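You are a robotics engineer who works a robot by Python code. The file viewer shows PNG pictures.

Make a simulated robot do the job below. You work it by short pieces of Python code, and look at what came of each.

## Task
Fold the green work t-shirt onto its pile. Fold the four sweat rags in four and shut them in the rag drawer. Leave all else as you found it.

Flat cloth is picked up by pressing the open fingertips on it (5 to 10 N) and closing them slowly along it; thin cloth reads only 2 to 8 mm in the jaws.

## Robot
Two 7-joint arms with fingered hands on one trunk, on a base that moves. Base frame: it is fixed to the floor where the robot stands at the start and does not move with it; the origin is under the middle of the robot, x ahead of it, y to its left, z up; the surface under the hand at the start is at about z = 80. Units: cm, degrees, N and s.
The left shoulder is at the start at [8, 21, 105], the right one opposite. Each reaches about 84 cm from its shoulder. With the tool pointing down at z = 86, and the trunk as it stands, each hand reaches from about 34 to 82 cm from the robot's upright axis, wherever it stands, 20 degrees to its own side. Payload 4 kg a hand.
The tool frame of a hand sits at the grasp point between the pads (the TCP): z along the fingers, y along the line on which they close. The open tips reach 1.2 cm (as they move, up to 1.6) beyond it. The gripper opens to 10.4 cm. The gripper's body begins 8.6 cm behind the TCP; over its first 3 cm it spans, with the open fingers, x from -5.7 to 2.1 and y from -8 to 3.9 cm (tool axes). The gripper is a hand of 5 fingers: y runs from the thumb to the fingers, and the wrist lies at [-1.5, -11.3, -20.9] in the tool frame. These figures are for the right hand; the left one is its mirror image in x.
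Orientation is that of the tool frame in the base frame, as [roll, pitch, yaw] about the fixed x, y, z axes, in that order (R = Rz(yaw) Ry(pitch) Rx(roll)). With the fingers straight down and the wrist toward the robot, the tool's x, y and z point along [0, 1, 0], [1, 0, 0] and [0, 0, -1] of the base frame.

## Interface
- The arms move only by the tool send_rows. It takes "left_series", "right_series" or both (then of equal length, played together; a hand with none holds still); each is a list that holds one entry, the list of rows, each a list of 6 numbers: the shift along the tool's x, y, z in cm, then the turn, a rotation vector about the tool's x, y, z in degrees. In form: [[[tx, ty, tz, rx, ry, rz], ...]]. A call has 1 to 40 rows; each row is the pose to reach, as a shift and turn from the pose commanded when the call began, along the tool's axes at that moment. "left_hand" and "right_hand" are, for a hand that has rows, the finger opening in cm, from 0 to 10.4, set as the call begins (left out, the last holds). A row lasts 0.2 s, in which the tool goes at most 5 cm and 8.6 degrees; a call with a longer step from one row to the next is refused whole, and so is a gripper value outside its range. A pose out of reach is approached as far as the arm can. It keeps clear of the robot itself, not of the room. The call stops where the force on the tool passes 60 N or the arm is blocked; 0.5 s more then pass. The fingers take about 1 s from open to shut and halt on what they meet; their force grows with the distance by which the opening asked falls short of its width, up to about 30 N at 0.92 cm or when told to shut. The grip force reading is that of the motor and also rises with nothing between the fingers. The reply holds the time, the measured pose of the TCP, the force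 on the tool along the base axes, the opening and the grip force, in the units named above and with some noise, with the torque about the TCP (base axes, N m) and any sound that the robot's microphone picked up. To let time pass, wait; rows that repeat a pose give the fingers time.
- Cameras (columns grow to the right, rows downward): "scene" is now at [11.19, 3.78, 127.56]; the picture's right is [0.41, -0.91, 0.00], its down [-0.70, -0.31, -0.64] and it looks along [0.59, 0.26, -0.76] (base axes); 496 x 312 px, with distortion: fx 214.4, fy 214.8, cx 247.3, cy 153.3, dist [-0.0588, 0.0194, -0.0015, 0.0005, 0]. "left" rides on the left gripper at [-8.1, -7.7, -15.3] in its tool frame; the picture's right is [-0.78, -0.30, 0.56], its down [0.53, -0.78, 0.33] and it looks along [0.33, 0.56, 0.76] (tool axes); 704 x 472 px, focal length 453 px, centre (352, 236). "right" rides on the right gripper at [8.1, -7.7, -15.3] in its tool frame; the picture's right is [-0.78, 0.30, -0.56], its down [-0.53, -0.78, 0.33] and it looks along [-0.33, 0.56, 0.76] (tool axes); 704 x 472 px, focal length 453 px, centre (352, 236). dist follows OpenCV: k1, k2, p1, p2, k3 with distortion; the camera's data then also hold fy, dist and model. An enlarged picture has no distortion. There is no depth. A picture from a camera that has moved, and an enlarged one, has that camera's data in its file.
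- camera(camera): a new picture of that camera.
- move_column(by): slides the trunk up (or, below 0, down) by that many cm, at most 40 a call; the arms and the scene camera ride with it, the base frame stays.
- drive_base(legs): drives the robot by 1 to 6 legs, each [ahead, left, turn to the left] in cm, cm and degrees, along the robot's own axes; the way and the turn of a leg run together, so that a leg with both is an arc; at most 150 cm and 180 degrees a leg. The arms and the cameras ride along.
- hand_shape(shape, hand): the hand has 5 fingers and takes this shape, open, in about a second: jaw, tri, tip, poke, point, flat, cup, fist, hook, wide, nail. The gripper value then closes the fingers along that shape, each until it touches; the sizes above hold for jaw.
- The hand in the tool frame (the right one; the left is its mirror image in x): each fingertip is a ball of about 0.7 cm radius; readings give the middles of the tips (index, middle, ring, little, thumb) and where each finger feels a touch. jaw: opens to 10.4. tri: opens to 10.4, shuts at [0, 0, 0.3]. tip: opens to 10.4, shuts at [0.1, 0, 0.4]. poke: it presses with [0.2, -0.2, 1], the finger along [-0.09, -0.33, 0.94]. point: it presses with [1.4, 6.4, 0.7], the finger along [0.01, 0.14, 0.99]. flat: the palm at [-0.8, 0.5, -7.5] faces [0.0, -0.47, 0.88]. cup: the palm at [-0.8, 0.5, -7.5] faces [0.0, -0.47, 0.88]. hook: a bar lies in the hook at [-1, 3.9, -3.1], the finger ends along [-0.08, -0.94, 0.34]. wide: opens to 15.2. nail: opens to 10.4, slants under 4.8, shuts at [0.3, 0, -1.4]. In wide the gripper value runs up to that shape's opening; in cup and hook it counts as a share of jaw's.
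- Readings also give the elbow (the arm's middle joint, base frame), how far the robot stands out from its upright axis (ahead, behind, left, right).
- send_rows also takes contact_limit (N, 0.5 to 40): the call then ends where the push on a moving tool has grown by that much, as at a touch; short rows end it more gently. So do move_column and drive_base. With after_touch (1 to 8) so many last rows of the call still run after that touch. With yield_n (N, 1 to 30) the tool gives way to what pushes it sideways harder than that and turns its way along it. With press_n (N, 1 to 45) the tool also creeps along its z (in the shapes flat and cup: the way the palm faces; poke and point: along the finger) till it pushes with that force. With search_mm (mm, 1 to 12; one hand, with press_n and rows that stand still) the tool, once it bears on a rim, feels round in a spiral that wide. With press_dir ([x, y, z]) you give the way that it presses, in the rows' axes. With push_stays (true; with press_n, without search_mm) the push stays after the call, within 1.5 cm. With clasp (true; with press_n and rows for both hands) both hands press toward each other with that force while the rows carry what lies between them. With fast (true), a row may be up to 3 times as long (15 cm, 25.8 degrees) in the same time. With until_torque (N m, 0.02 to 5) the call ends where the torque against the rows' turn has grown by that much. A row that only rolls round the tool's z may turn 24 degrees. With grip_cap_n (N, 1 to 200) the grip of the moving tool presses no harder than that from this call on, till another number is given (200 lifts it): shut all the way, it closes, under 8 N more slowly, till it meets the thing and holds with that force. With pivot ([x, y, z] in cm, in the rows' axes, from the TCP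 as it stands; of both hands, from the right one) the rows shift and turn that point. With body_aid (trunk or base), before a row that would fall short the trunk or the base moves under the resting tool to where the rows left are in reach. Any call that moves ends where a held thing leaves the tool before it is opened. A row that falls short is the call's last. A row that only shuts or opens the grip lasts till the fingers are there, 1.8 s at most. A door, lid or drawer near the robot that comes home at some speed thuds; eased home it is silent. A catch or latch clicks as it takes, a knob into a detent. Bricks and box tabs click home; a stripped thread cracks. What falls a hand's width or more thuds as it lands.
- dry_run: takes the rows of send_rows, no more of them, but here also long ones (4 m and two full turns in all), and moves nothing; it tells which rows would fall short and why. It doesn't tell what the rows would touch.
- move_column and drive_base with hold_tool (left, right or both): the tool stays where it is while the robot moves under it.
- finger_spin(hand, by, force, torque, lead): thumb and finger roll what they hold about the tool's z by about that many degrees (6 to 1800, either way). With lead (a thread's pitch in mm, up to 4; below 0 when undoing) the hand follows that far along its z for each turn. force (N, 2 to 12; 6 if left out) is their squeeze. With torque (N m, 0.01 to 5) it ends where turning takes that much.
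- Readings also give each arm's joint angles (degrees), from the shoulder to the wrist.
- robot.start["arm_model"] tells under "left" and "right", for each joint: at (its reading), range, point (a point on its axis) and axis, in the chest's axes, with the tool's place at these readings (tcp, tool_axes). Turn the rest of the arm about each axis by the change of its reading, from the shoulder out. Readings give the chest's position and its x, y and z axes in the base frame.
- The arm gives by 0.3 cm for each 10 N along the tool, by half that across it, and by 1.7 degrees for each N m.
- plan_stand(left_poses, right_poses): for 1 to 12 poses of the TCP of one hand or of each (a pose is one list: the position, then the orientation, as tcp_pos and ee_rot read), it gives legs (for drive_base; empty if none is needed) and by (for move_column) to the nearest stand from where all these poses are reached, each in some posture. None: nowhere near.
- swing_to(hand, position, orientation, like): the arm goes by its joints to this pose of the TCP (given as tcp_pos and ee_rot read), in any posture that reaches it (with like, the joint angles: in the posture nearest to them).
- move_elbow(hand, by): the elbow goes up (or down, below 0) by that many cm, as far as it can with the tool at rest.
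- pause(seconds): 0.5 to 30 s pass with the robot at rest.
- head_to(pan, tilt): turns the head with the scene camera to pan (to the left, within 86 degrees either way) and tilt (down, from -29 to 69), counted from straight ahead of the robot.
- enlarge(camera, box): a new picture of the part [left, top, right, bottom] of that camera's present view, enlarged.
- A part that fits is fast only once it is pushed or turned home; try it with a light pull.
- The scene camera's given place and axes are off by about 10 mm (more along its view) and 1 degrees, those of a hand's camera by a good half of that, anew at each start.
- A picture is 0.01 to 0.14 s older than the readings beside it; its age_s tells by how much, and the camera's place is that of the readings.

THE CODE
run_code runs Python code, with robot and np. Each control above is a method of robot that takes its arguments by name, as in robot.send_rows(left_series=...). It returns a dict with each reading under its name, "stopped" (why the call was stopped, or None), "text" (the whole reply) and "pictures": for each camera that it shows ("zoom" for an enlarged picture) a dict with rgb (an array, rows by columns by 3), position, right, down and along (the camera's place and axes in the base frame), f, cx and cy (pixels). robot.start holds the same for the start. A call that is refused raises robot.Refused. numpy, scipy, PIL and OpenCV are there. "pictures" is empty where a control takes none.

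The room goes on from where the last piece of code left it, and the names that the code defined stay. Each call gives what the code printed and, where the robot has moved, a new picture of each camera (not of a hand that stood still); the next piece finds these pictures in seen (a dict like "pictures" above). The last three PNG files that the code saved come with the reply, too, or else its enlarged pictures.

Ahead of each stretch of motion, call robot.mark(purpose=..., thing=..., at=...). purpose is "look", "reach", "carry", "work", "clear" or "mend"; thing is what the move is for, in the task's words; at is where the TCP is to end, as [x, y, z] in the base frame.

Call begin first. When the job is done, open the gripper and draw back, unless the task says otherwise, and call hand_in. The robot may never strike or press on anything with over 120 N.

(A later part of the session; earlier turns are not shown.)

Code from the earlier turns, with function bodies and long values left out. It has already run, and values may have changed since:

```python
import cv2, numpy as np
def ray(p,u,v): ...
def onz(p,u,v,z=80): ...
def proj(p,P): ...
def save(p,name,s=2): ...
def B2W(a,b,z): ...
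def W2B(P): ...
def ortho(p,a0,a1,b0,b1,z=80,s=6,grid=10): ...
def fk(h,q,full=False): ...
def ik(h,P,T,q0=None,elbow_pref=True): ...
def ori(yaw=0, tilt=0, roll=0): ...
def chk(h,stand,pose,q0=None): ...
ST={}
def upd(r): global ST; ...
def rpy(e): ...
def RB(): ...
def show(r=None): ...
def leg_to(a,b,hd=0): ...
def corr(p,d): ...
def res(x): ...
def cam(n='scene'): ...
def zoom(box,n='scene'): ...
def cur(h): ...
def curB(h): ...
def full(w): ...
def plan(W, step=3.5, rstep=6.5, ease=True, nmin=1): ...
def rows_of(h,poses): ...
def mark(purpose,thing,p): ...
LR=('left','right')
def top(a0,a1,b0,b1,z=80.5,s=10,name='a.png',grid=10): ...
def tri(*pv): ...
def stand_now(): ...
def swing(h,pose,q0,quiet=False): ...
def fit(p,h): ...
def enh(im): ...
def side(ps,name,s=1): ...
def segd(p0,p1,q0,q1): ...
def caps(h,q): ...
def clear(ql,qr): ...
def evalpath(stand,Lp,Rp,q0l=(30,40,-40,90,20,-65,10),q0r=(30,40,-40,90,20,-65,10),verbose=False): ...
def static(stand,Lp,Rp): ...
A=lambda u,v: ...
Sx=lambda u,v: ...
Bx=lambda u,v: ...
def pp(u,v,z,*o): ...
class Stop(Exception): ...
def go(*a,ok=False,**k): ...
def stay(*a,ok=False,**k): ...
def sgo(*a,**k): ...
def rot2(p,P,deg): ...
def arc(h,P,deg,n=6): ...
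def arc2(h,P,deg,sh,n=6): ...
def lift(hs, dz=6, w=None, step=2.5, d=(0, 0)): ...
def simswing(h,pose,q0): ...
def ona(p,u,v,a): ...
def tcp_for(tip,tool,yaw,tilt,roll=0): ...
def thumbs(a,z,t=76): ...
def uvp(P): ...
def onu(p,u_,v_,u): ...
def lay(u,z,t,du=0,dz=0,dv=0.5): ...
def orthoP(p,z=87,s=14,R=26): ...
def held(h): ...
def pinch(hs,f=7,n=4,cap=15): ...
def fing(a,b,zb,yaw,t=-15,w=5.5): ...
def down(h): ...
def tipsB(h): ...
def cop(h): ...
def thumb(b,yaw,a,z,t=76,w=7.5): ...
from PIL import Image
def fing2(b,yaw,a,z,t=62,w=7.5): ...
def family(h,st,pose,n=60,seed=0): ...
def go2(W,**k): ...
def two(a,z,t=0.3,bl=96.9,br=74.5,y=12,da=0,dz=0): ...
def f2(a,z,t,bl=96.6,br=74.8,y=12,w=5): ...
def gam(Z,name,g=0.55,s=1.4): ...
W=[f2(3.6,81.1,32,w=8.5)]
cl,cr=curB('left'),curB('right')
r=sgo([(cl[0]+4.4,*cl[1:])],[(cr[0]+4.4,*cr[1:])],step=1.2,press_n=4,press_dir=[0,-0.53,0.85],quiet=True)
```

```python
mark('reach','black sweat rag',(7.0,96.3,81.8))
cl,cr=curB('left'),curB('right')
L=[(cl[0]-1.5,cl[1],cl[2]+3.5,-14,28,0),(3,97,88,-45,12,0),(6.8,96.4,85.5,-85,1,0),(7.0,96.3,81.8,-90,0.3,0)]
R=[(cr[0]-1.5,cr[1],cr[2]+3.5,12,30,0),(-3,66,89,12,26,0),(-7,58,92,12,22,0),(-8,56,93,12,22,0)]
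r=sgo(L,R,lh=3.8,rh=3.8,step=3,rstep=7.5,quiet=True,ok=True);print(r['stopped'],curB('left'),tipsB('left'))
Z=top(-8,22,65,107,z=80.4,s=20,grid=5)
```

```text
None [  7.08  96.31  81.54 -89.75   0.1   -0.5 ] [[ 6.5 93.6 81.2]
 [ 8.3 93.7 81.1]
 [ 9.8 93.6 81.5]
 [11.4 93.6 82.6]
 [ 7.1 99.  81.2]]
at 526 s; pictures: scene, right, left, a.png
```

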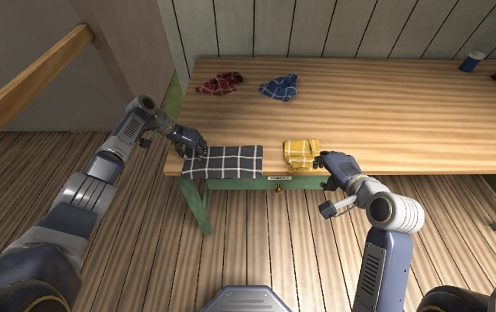

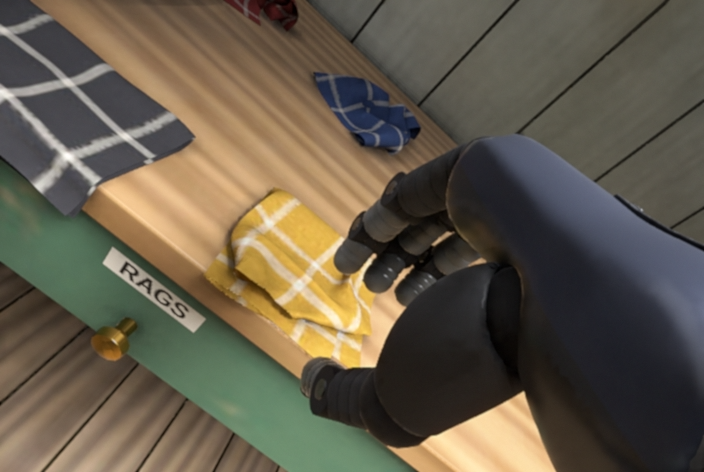

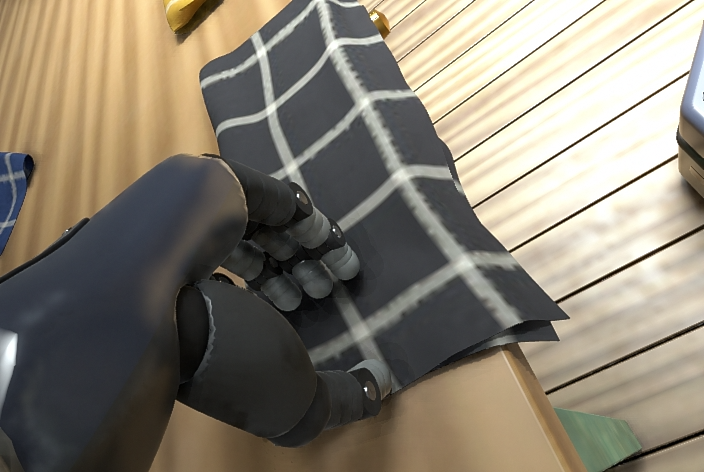

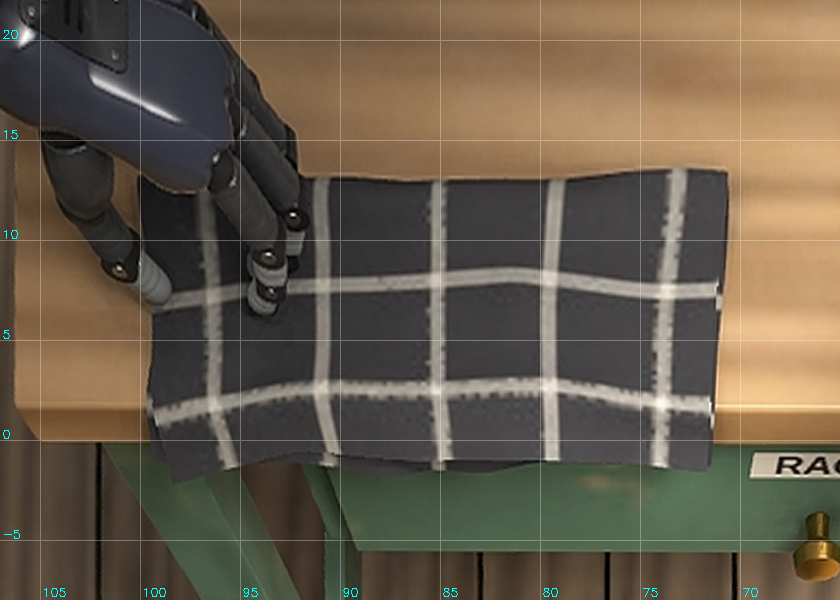

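```python
r=go(left=[(5.9,95.9,81.6,-90,0.4,0)],step=1.5,quiet=True)
mark('work','black sweat rag (second fold)',(2,82,83))
pinch(['left'],7)
r=stay(['left'],2,w=0,grip_cap_n=11,quiet=True);print(held('left'),ST['left_grasp_force'])
r=sgo(left=[(6,95.6,85,-90,2),(6.2,94,91,-88,7)],step=2,quiet=True,ok=True)
print(r['stopped'],held('left'))
Zs=zoom([165,100,285,190]);save(Zs,'b.png',2)
```

```text
gap after closing [1.51] [3.4]
1.15 10.8
None 1.11
at 533 s; pictures: scene, left, b.png
```

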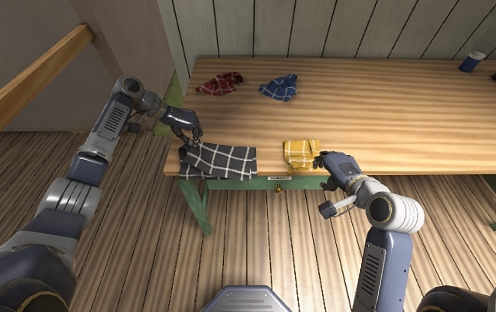

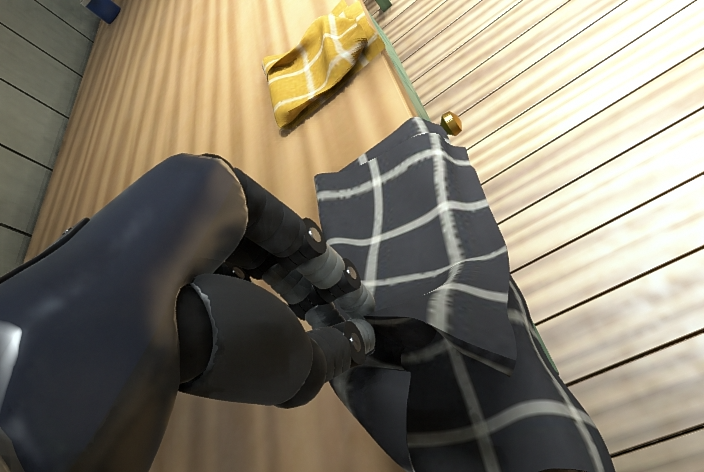

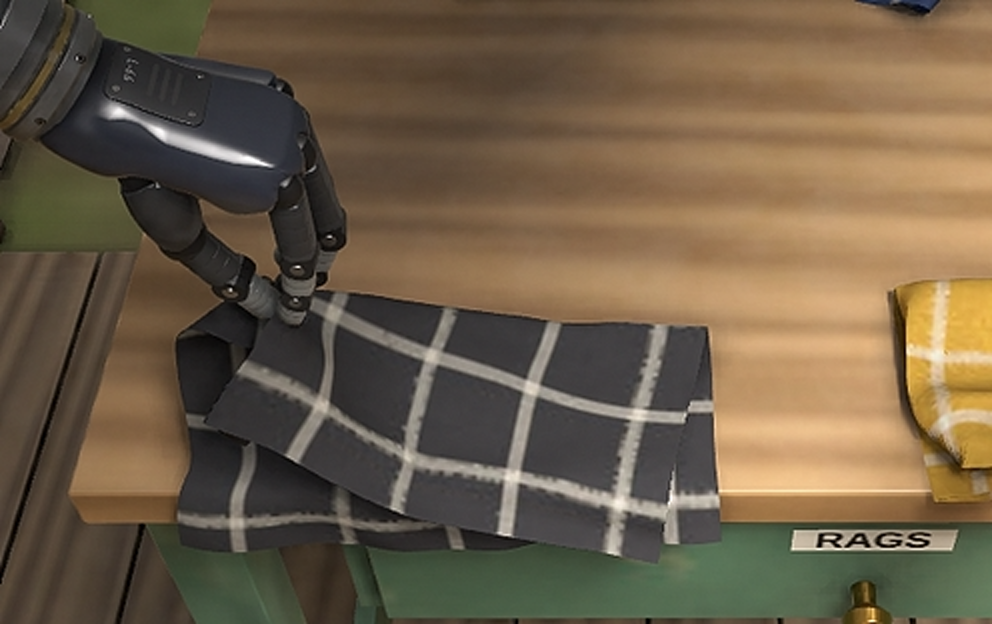

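```python
Z=top(-8,22,65,107,z=80.2,s=20,grid=5)
print(curB('left'),tipsB('left'))
```

```text
[  6.05  93.98  90.75 -87.75   6.9    0.2 ] [[ 5.5 93.4 90.4]
 [ 7.2 93.8 90.4]
 [ 8.8 94.1 90.7]
 [10.3 94.1 92.1]
 [ 6.  94.7 90.4]]
at 533 s; pictures: a.png
```

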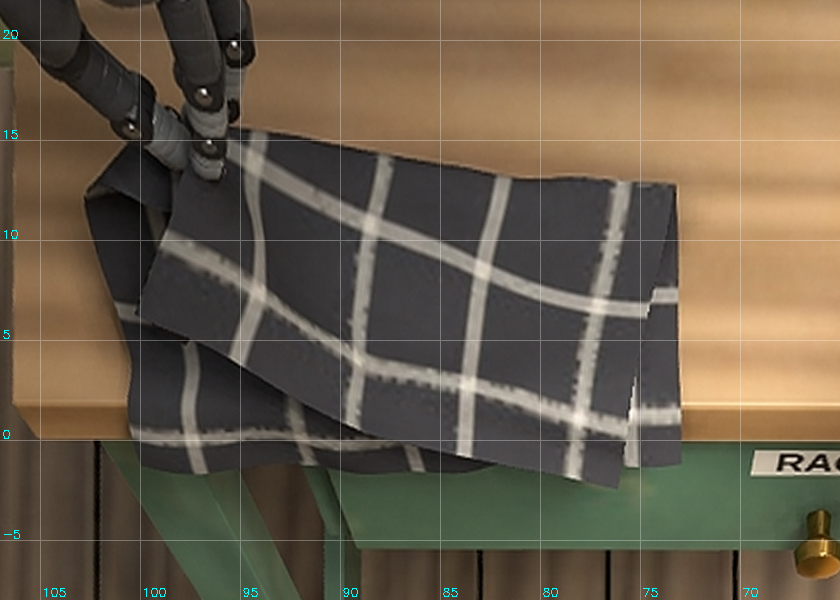

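```python
mark('mend','black sweat rag (lay the top layer back)',(5.8,94.5,84))
r=sgo(left=[(6,92.8,87,-89,10),(5.8,94.6,84.2,-90,14)],step=1.8,quiet=True,ok=True)
print(r['stopped'],held('left'))
Z=top(-8,22,65,107,z=80.2,s=20,grid=5)
```

```text
None 1.11
at 535 s; pictures: scene, left, a.png
```

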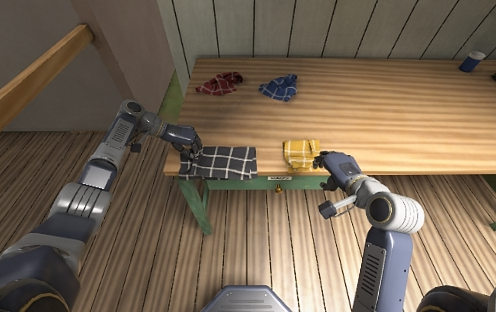

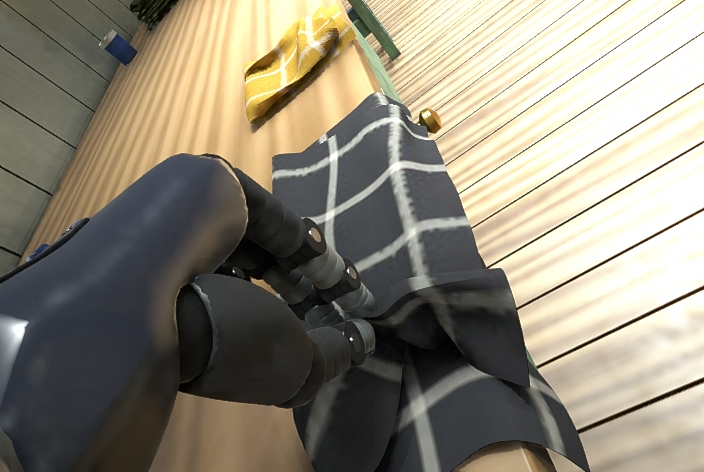

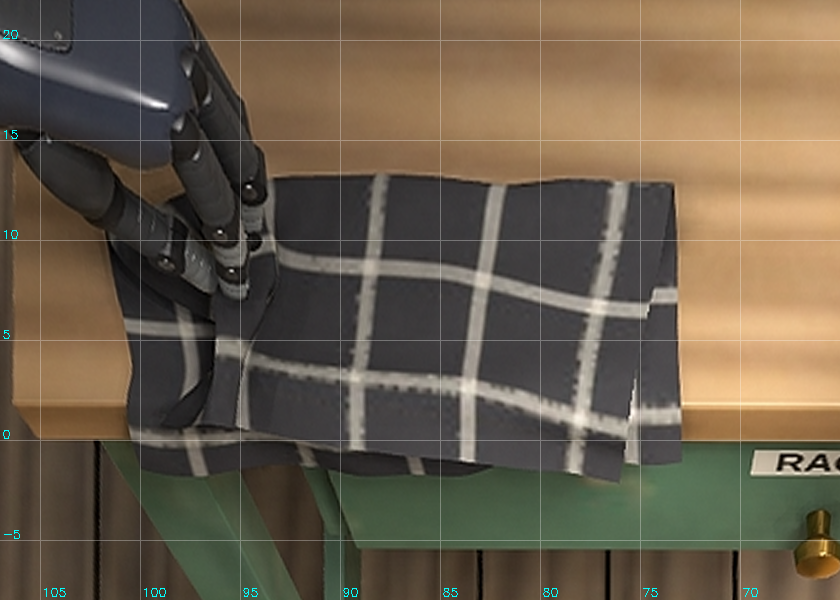

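```python
r=go(left=[(4.7,95.2,82.6,-90,3,0)],step=1.5,quiet=True,ok=True)
r=go(left=[(4.7,96.6,82.5,-90,1.8,0),(4.7,96.6,81.6,-90,1.8,0)],lh=4.2,step=1.0,quiet=True,ok=True);print(r['stopped'])
r=stay(['left'],4,press_n=9,quiet=True);print(curB('left'),cop('left'),tipsB('left'))
Z=top(-8,22,65,107,z=80.2,s=20,grid=5)
```

```text
None
[  4.74  96.57  81.08 -89.75   1.8   -0.1 ] (array([ 0. , -3.6]), np.float64(8.5)) [[ 4.1 93.8 80.7]
 [ 5.9 93.7 80.8]
 [ 7.4 93.7 81.2]
 [ 9.  93.7 82.4]
 [ 4.8 99.4 80.7]]
at 539 s; pictures: scene, left, a.png
```

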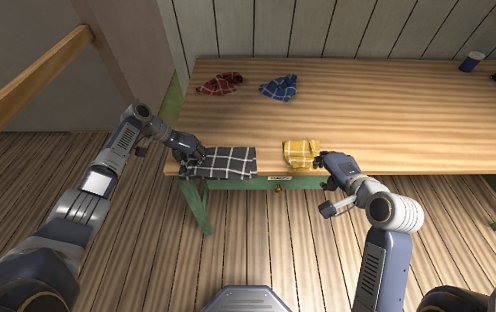

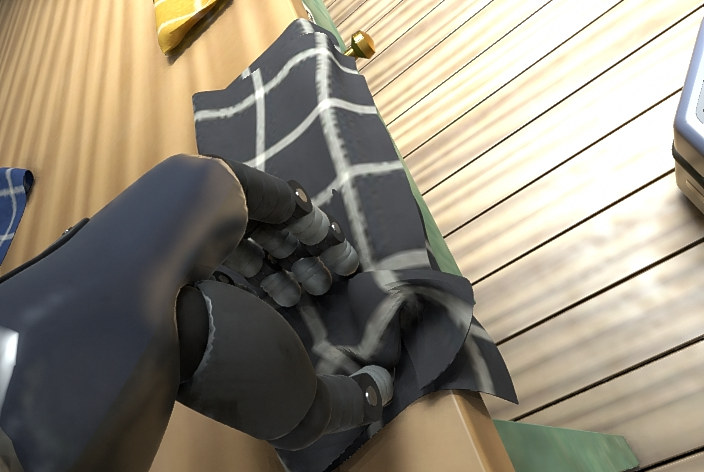

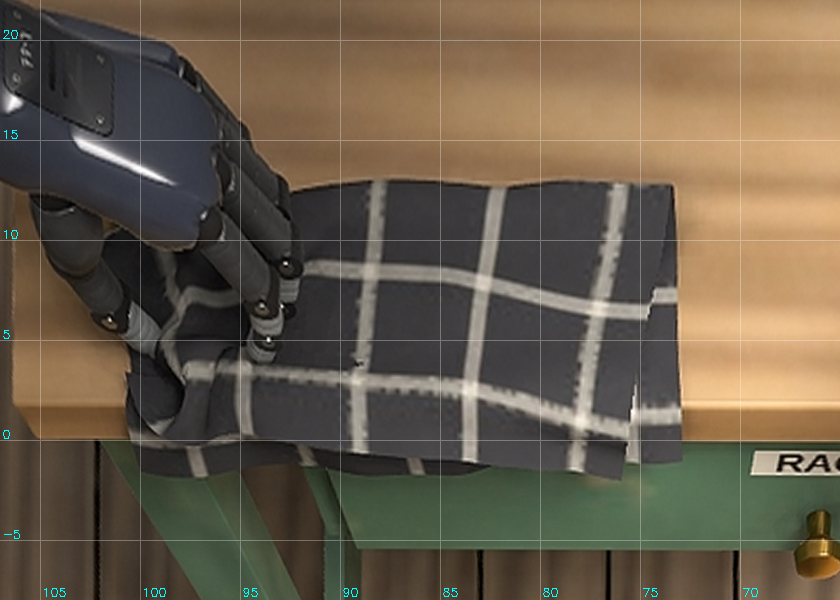

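```python
r=go(left=[(5.3,96.6,82.05,-90,0.5,0)],step=1.0,quiet=True,ok=True)
r=stay(['left'],7,w=0,grip_cap_n=7.5,quiet=True,ok=True);print(held('left'),ST['left_grasp_force'])
r=sgo(left=[(5.0,96.0,85,-88,2,0),(2.6,94.3,85,-83,2,0)],step=1.5,quiet=True,ok=True);print(r['stopped'],held('left'))
Z=top(-8,22,65,107,z=80.2,s=20,grid=5)
```

```text
1.25 7.9
None 1.23
at 544 s; pictures: scene, left, a.png
```

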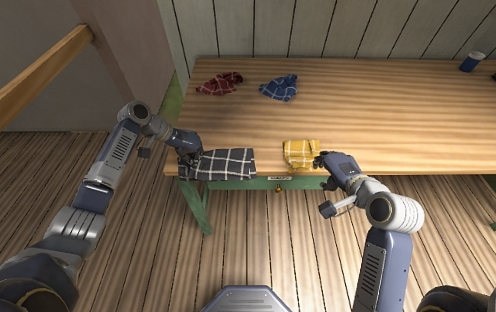

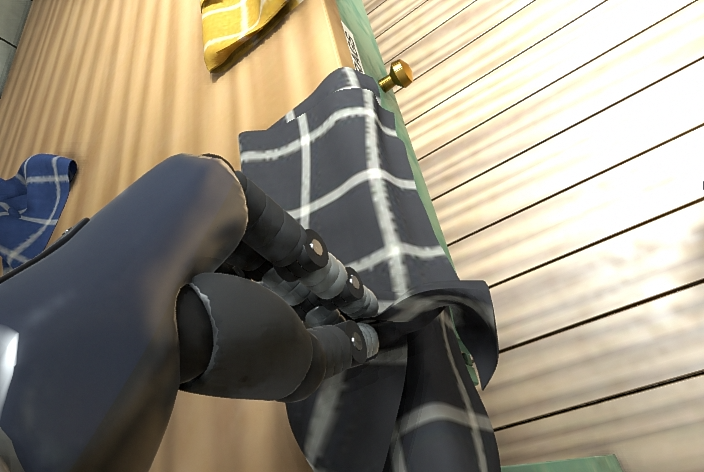

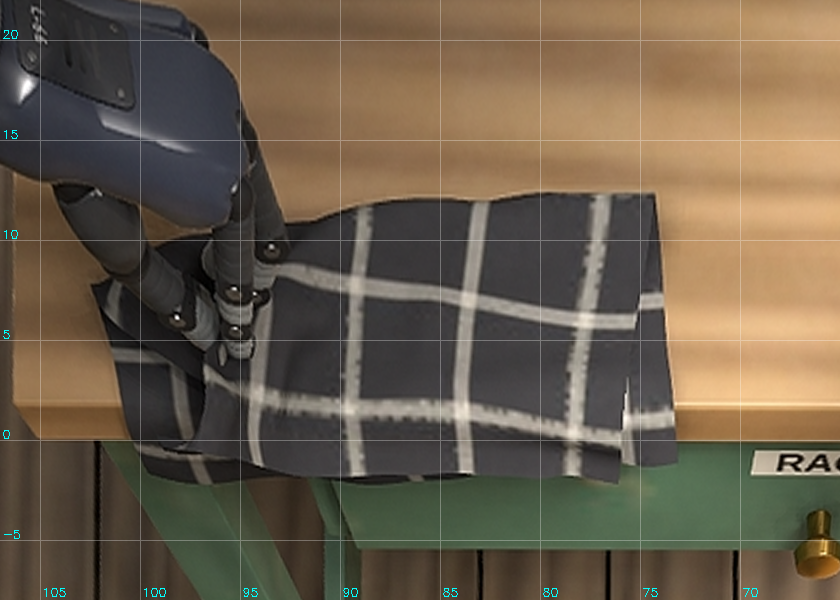

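```python
mark('mend','black sweat rag (take its right end)',(5.3,78.5,81.6))
R=[(-3,64,91,35,14,0),(4.5,76.5,87,80,3,0),(5.3,78.5,83.5,90,1.3,0),(5.3,78.5,81.6,90,1.3,0)]
r=sgo(right=R,step=3,rstep=7.5,quiet=True)
r=stay(['right'],4,press_n=9,quiet=True);print(curB('right'),cop('right'),tipsB('right'))
Z=top(-8,22,65,107,z=80.2,s=20,grid=5)
```

```text
[ 5.56 78.47 81.04 89.85  1.   -0.3 ] (array([ 0.6, -3. ]), np.float64(9.9)) [[ 5.  81.1 80.7]
 [ 6.7 81.2 80.7]
 [ 8.3 81.1 81.1]
 [ 9.8 81.2 82.3]
 [ 5.6 75.8 80.7]]
at 550 s; pictures: scene, right, a.png
```

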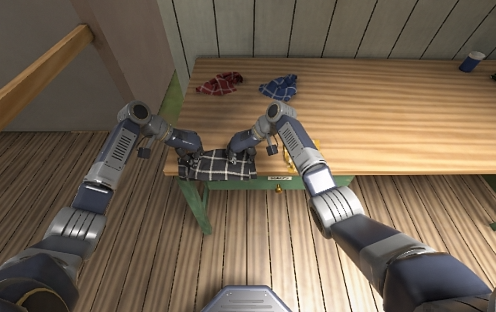

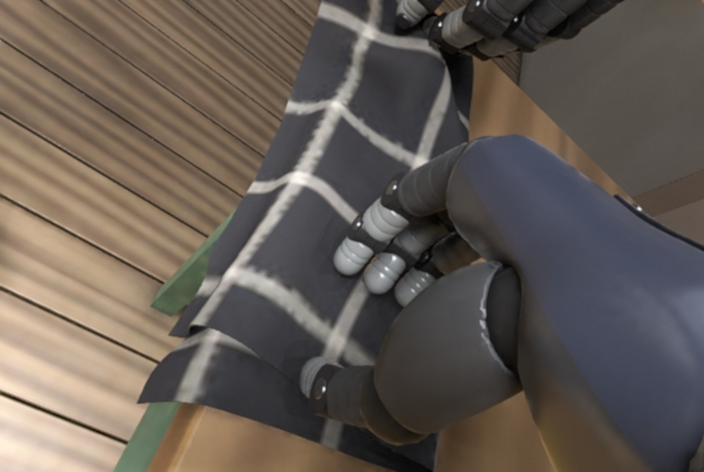

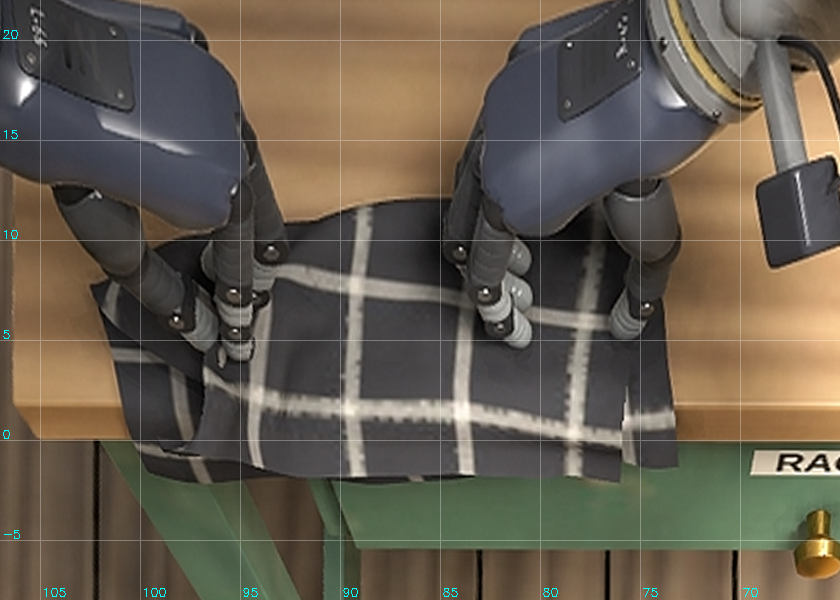

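```python
mark('clear','black sweat rag',(-6,104,93))
r=sgo(left=[(3,96,88,-80,4,0),(-2,102,92,-55,12,0),(-6,104,93,-40,18,0)],lh=3.8,step=3,rstep=7.5,quiet=True,ok=True);print(r['stopped'])
mark('work','black sweat rag (second fold)',(2,80,83))
c=curB('right')
r=go(right=[(c[0],c[1],c[2],90,0.2,0)],nmin=3,press_n=10,quiet=True)
r=stay(['right'],3,press_n=10,quiet=True);print(curB('right'),cop('right'),ST['right_fingertips'])
```

```text
None
[ 5.55 78.59 80.93 89.95  0.2   0.2 ] (array([ 0.2, -2.1]), np.float64(9.8)) [[0.53, 2.48, 0.38], [-1.1, 2.62, 0.31], [-2.63, 2.34, 0.03], [-4.2, 2.54, -1.17], [0.02, -2.65, 0.28]]
at 555 s; pictures: scene, left
```

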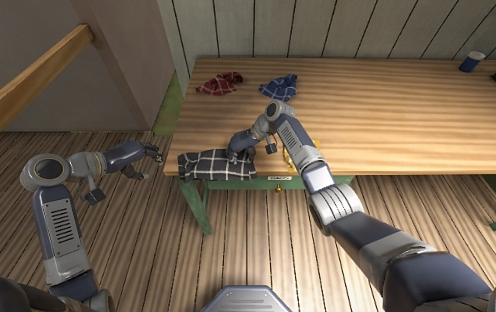

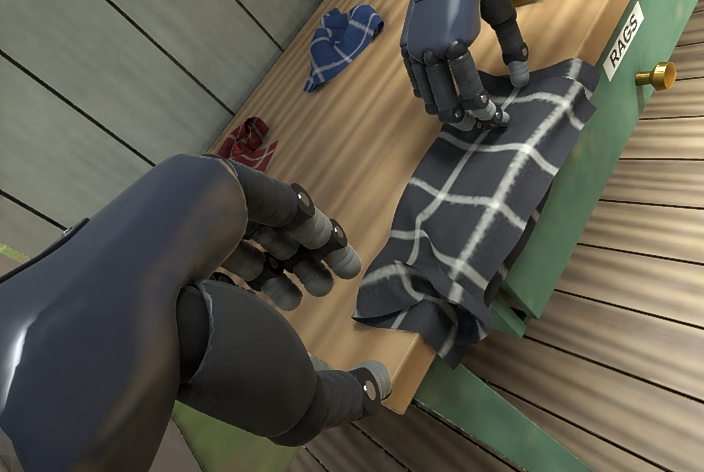

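```python
r=stay(['right'],8,w=0,press_n=9,grip_cap_n=7.5,quiet=True);print(held('right'),ST['right_grasp_force'])
r=stay(['right'],2,w=0,grip_cap_n=12,quiet=True);print(held('right'),ST['right_grasp_force'])
r=sgo(right=[(5.7,78.8,84,90,1),(6,79.5,87,90,4)],step=1.5,quiet=True,ok=True)
print(r['stopped'],held('right'))
gam(zoom([380,0,680,220],'left'),'a.png',0.7)
```

```text
1.91 7.9
1.37 12.1
None 1.21
at 561 s; pictures: scene, right, a.png
```

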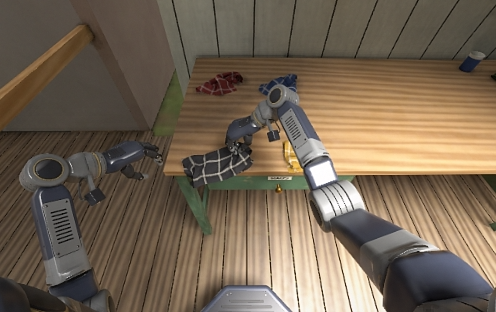

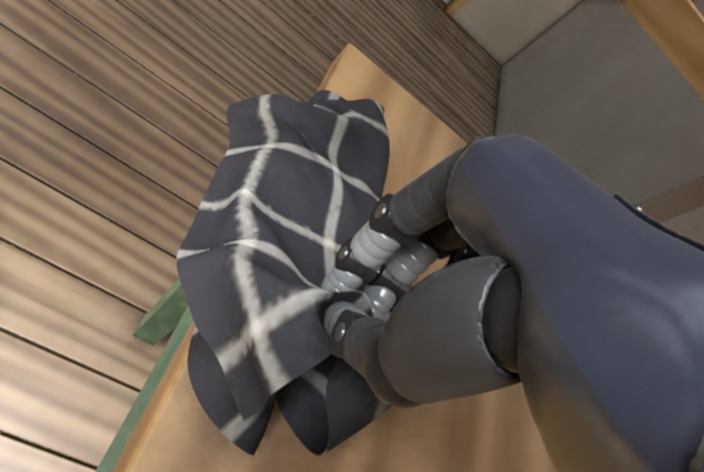

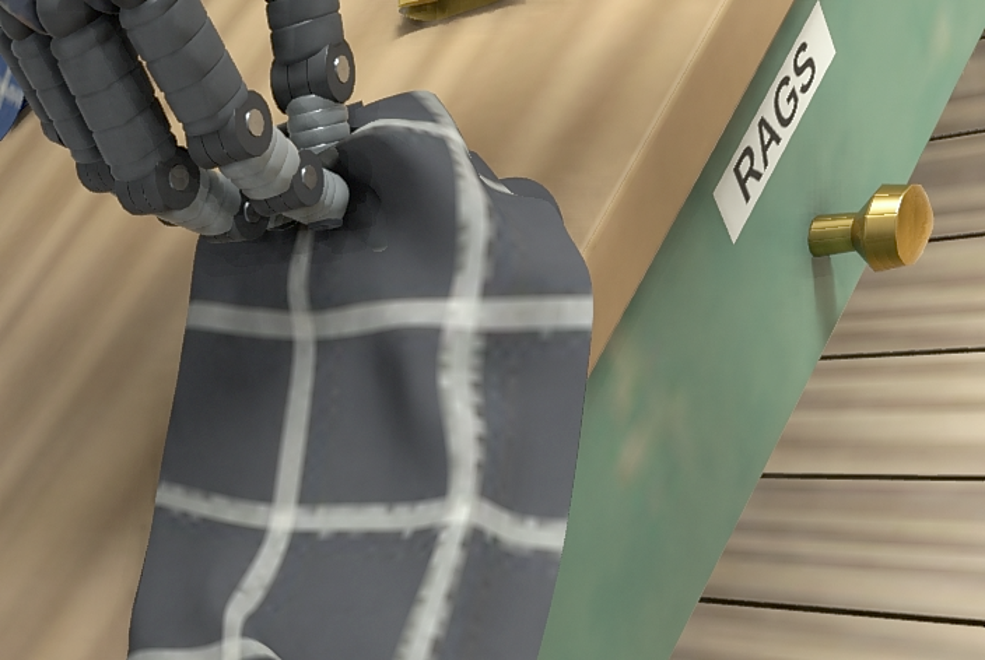

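```python
r=sgo(right=[(5,81,95,82,8),(0,81,102.5,55,18),(-5,79,103,25,24),(-6,78,101.5,4,26)],step=3,rstep=6.5,quiet=True)
print(held('right'),ST['right_grasp_force'])
Zl=cam('left');gam(Zl,'a.png',0.7)
Zs=zoom([190,130,300,230]);gam(Zs,'b.png',0.7,2)
```

```text
1.14 12.1
at 566 s; pictures: scene, right, a.png, b.png
```

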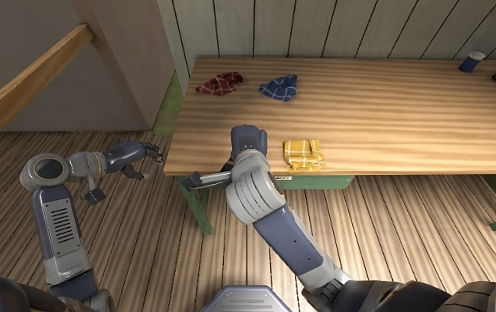

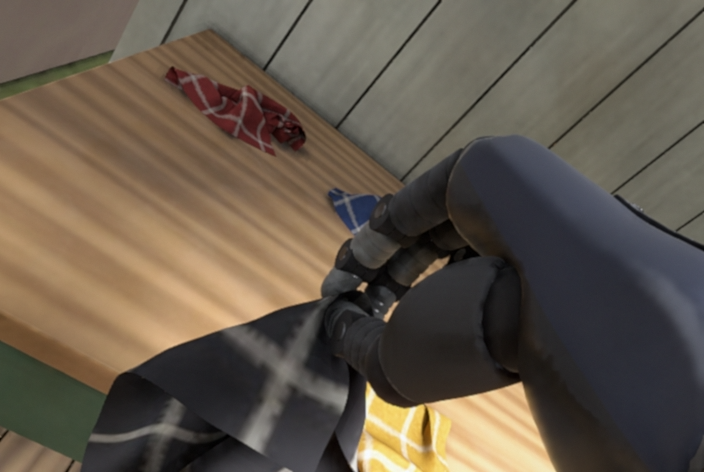

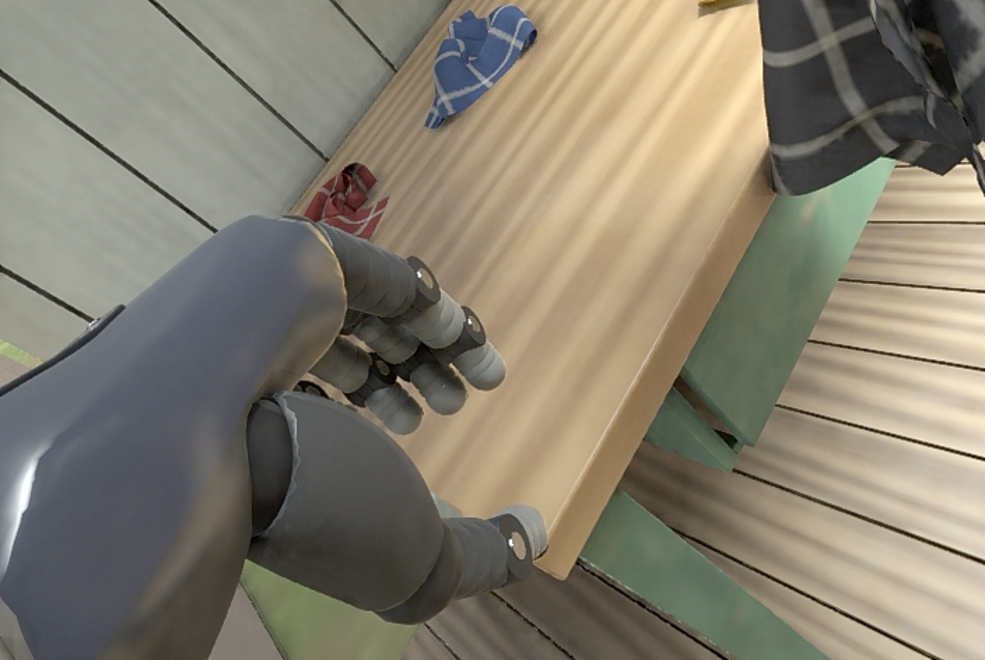

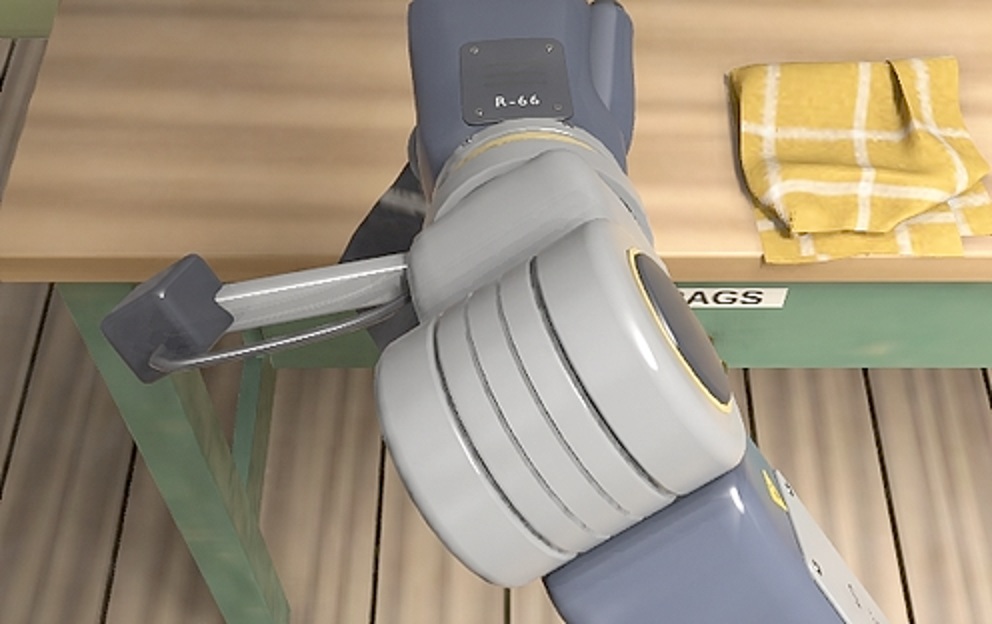

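```python
def hc_uv(h,pose,pts):
    pose=full(pose);T=ori(*pose[3:]);s=-1 if h=='left' else 1
    C=np.array(pose[:3])+T@np.array([8.1*s,-7.7,-15.3])
    R_=T@np.array([-0.78,0.30*s,-0.56*s]);D=T@np.array([-0.53*s,-0.78,0.33]);A=T@np.array([-0.33*s,0.56,0.76])
    d=np.array(pts,float)-C;return np.round(np.c_[352+453*(d@R_)/(d@A),236+453*(d@D)/(d@A),d@A]),np.round(C)
pts=[(-6,78,101),(-6,78,77),(-13,78,77),(1,78,77)]
for p in [(-6,104,93,-40,18),(-12,102,93,-45,45),(-14,100,93,-50,50),(-14,100,95,-40,50),(-16,98,95,-35,50)]: print(p,*hc_uv('left',p,pts))
```

```text
(-6, 104, 93, -40, 18) [[ 542. -259.   20.]
 [ 670.  114.   34.]
 [ 799.  107.   28.]
 [ 577.  120.   39.]] [-20. 106. 105.]
(-12, 102, 93, -45, 45) [[474.  11.  33.]
 [644. 266.  36.]
 [748. 256.  30.]
 [570. 273.  43.]] [-29. 108.  98.]
(-14, 100, 93, -50, 50) [[435.  75.  36.]
 [603. 315.  38.]
 [695. 305.  32.]
 [536. 322.  44.]] [-31. 108.  97.]
(-14, 100, 95, -40, 50) [[492.  63.  33.]
 [670. 322.  35.]
 [779. 326.  28.]
 [595. 320.  41.]] [-32. 105.  99.]
(-16, 98, 95, -35, 50) [[479.  72.  33.]
 [659. 332.  35.]
 [761. 344.  28.]
 [590. 324.  41.]] [-34. 101.  99.]
at 566 s; pictures: none, as the robot has not moved
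```

```python
mark('look','black sweat rag',(-12,101,93))
r=sgo(left=[(-12,101,93,-50,48,0)],step=3,rstep=7.5,quiet=True)
Zl=zoom([350,20,704,400],'left');gam(Zl,'a.png',0.6,1.6)
```

```text
at 568 s; pictures: scene, left, a.png
```

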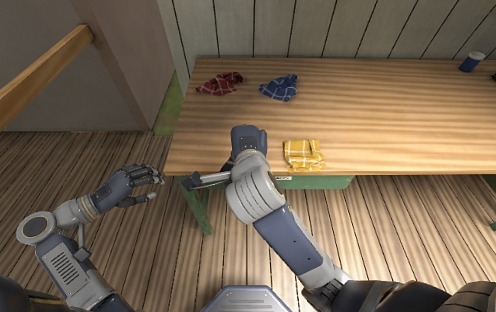

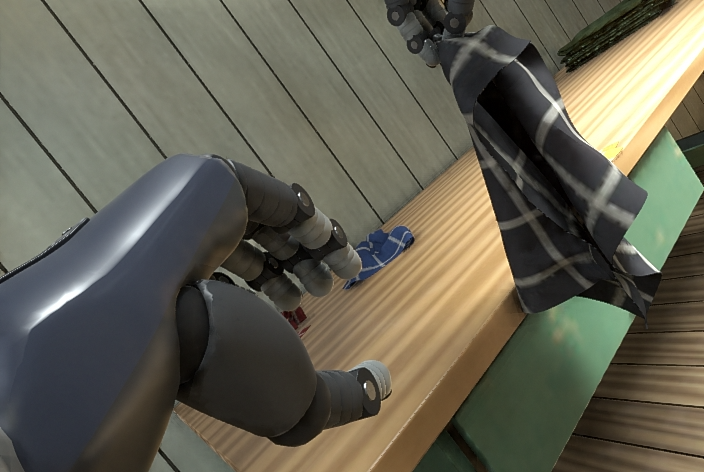

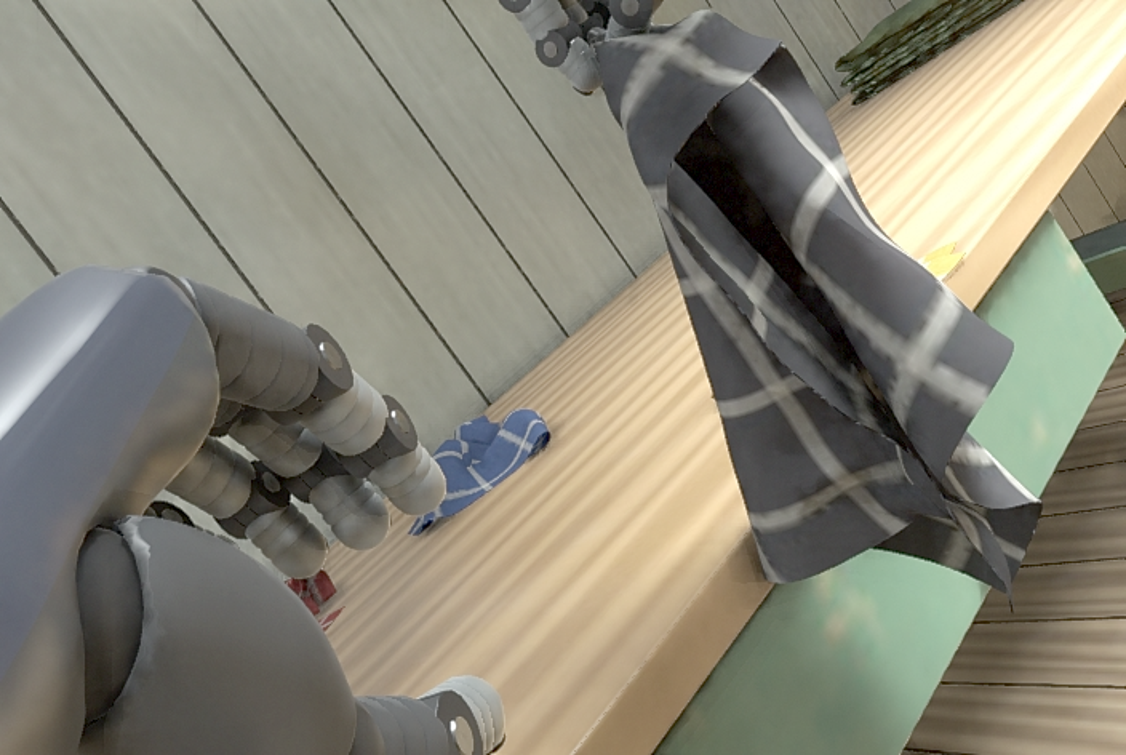

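```python
gam(zoom([550,210,680,335],'left'),'a.png',0.5,1.6);gam(zoom([400,0,580,150],'left'),'b.png',0.5,1.6);gam(cam('right'),'c.png',0.5,1.4)
```

```text
at 568 s; pictures: a.png, b.png, c.png
```

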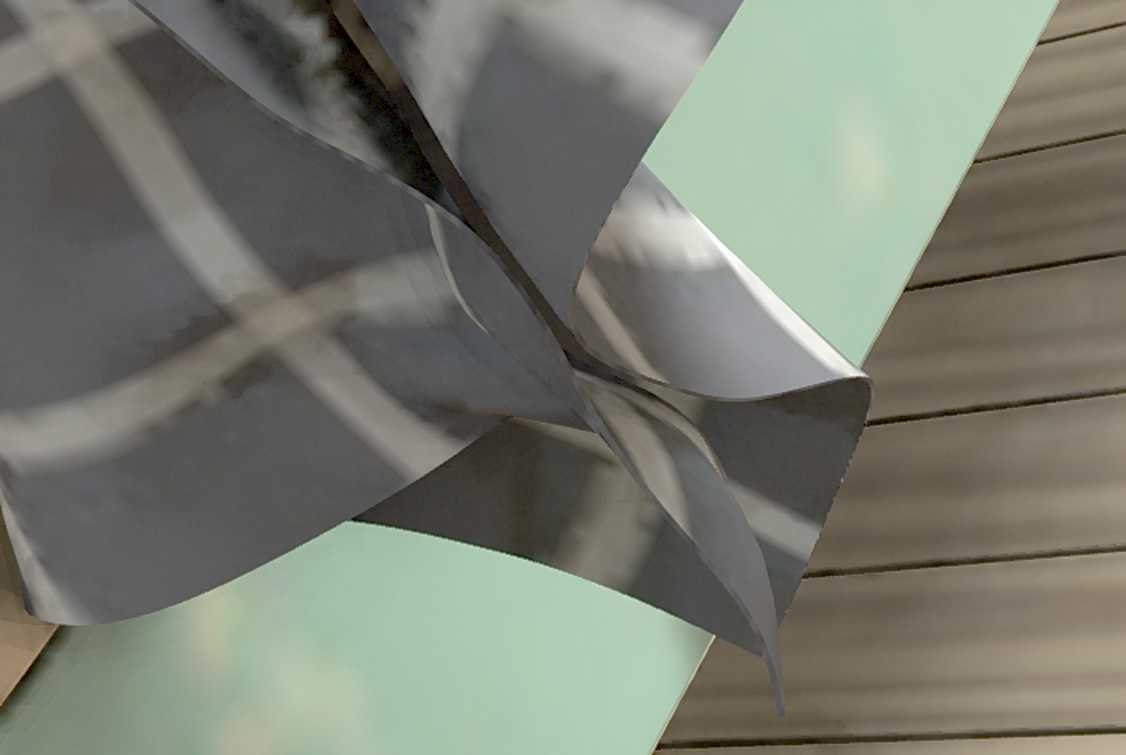

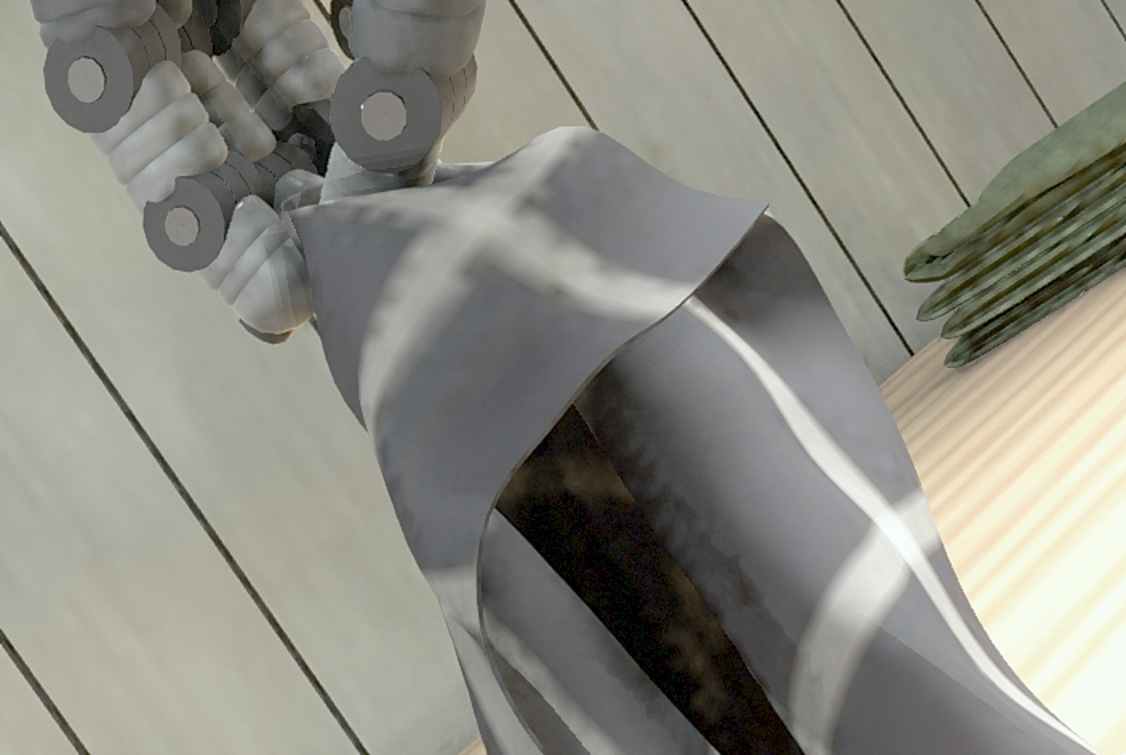

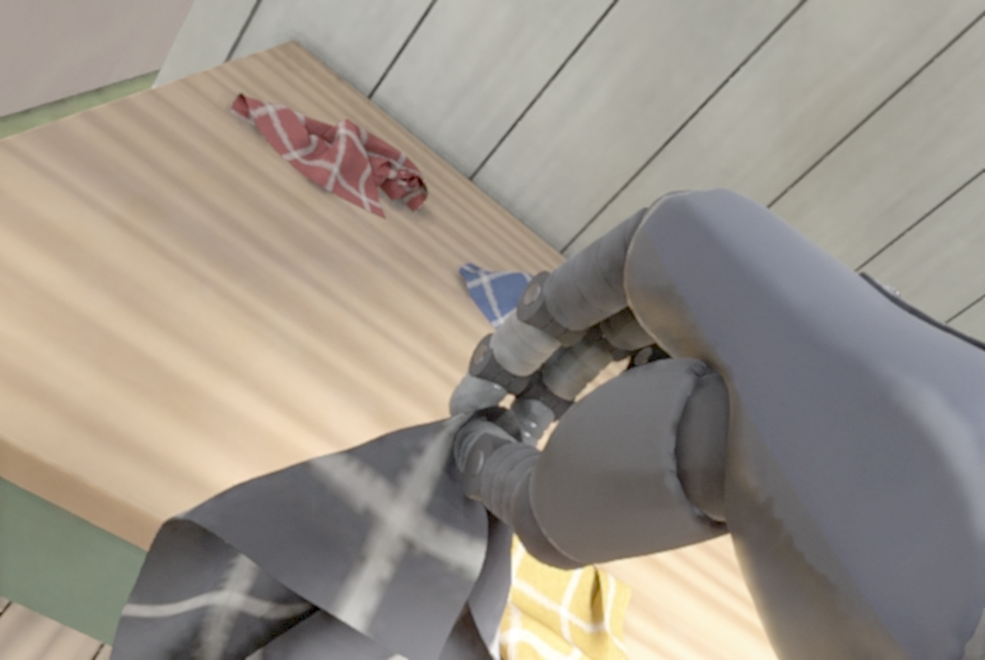

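```python
mark('mend','black sweat rag (hang it up to find its corners)',(-7,70,115))
r=upd(robot.move_column(by=10));print(r['stopped'],curB('right'),curB('left'))
r=sgo(right=[(-7,69,114,25,35,0)],step=2.5,rstep=5,quiet=True)
print(held('right'))
Zl=cam('left');gam(Zl,'a.png',0.6,1.6)
Zs=zoom([200,110,340,230]);gam(Zs,'b.png',0.6,2)
```

```text
None [ -6.04  78.   111.34   3.75  26.4    0.  ] [-11.94 101.06 103.07 -49.85  47.6   -0.2 ]
1.12
at 573 s; pictures: scene, right, left, a.png, b.png
```

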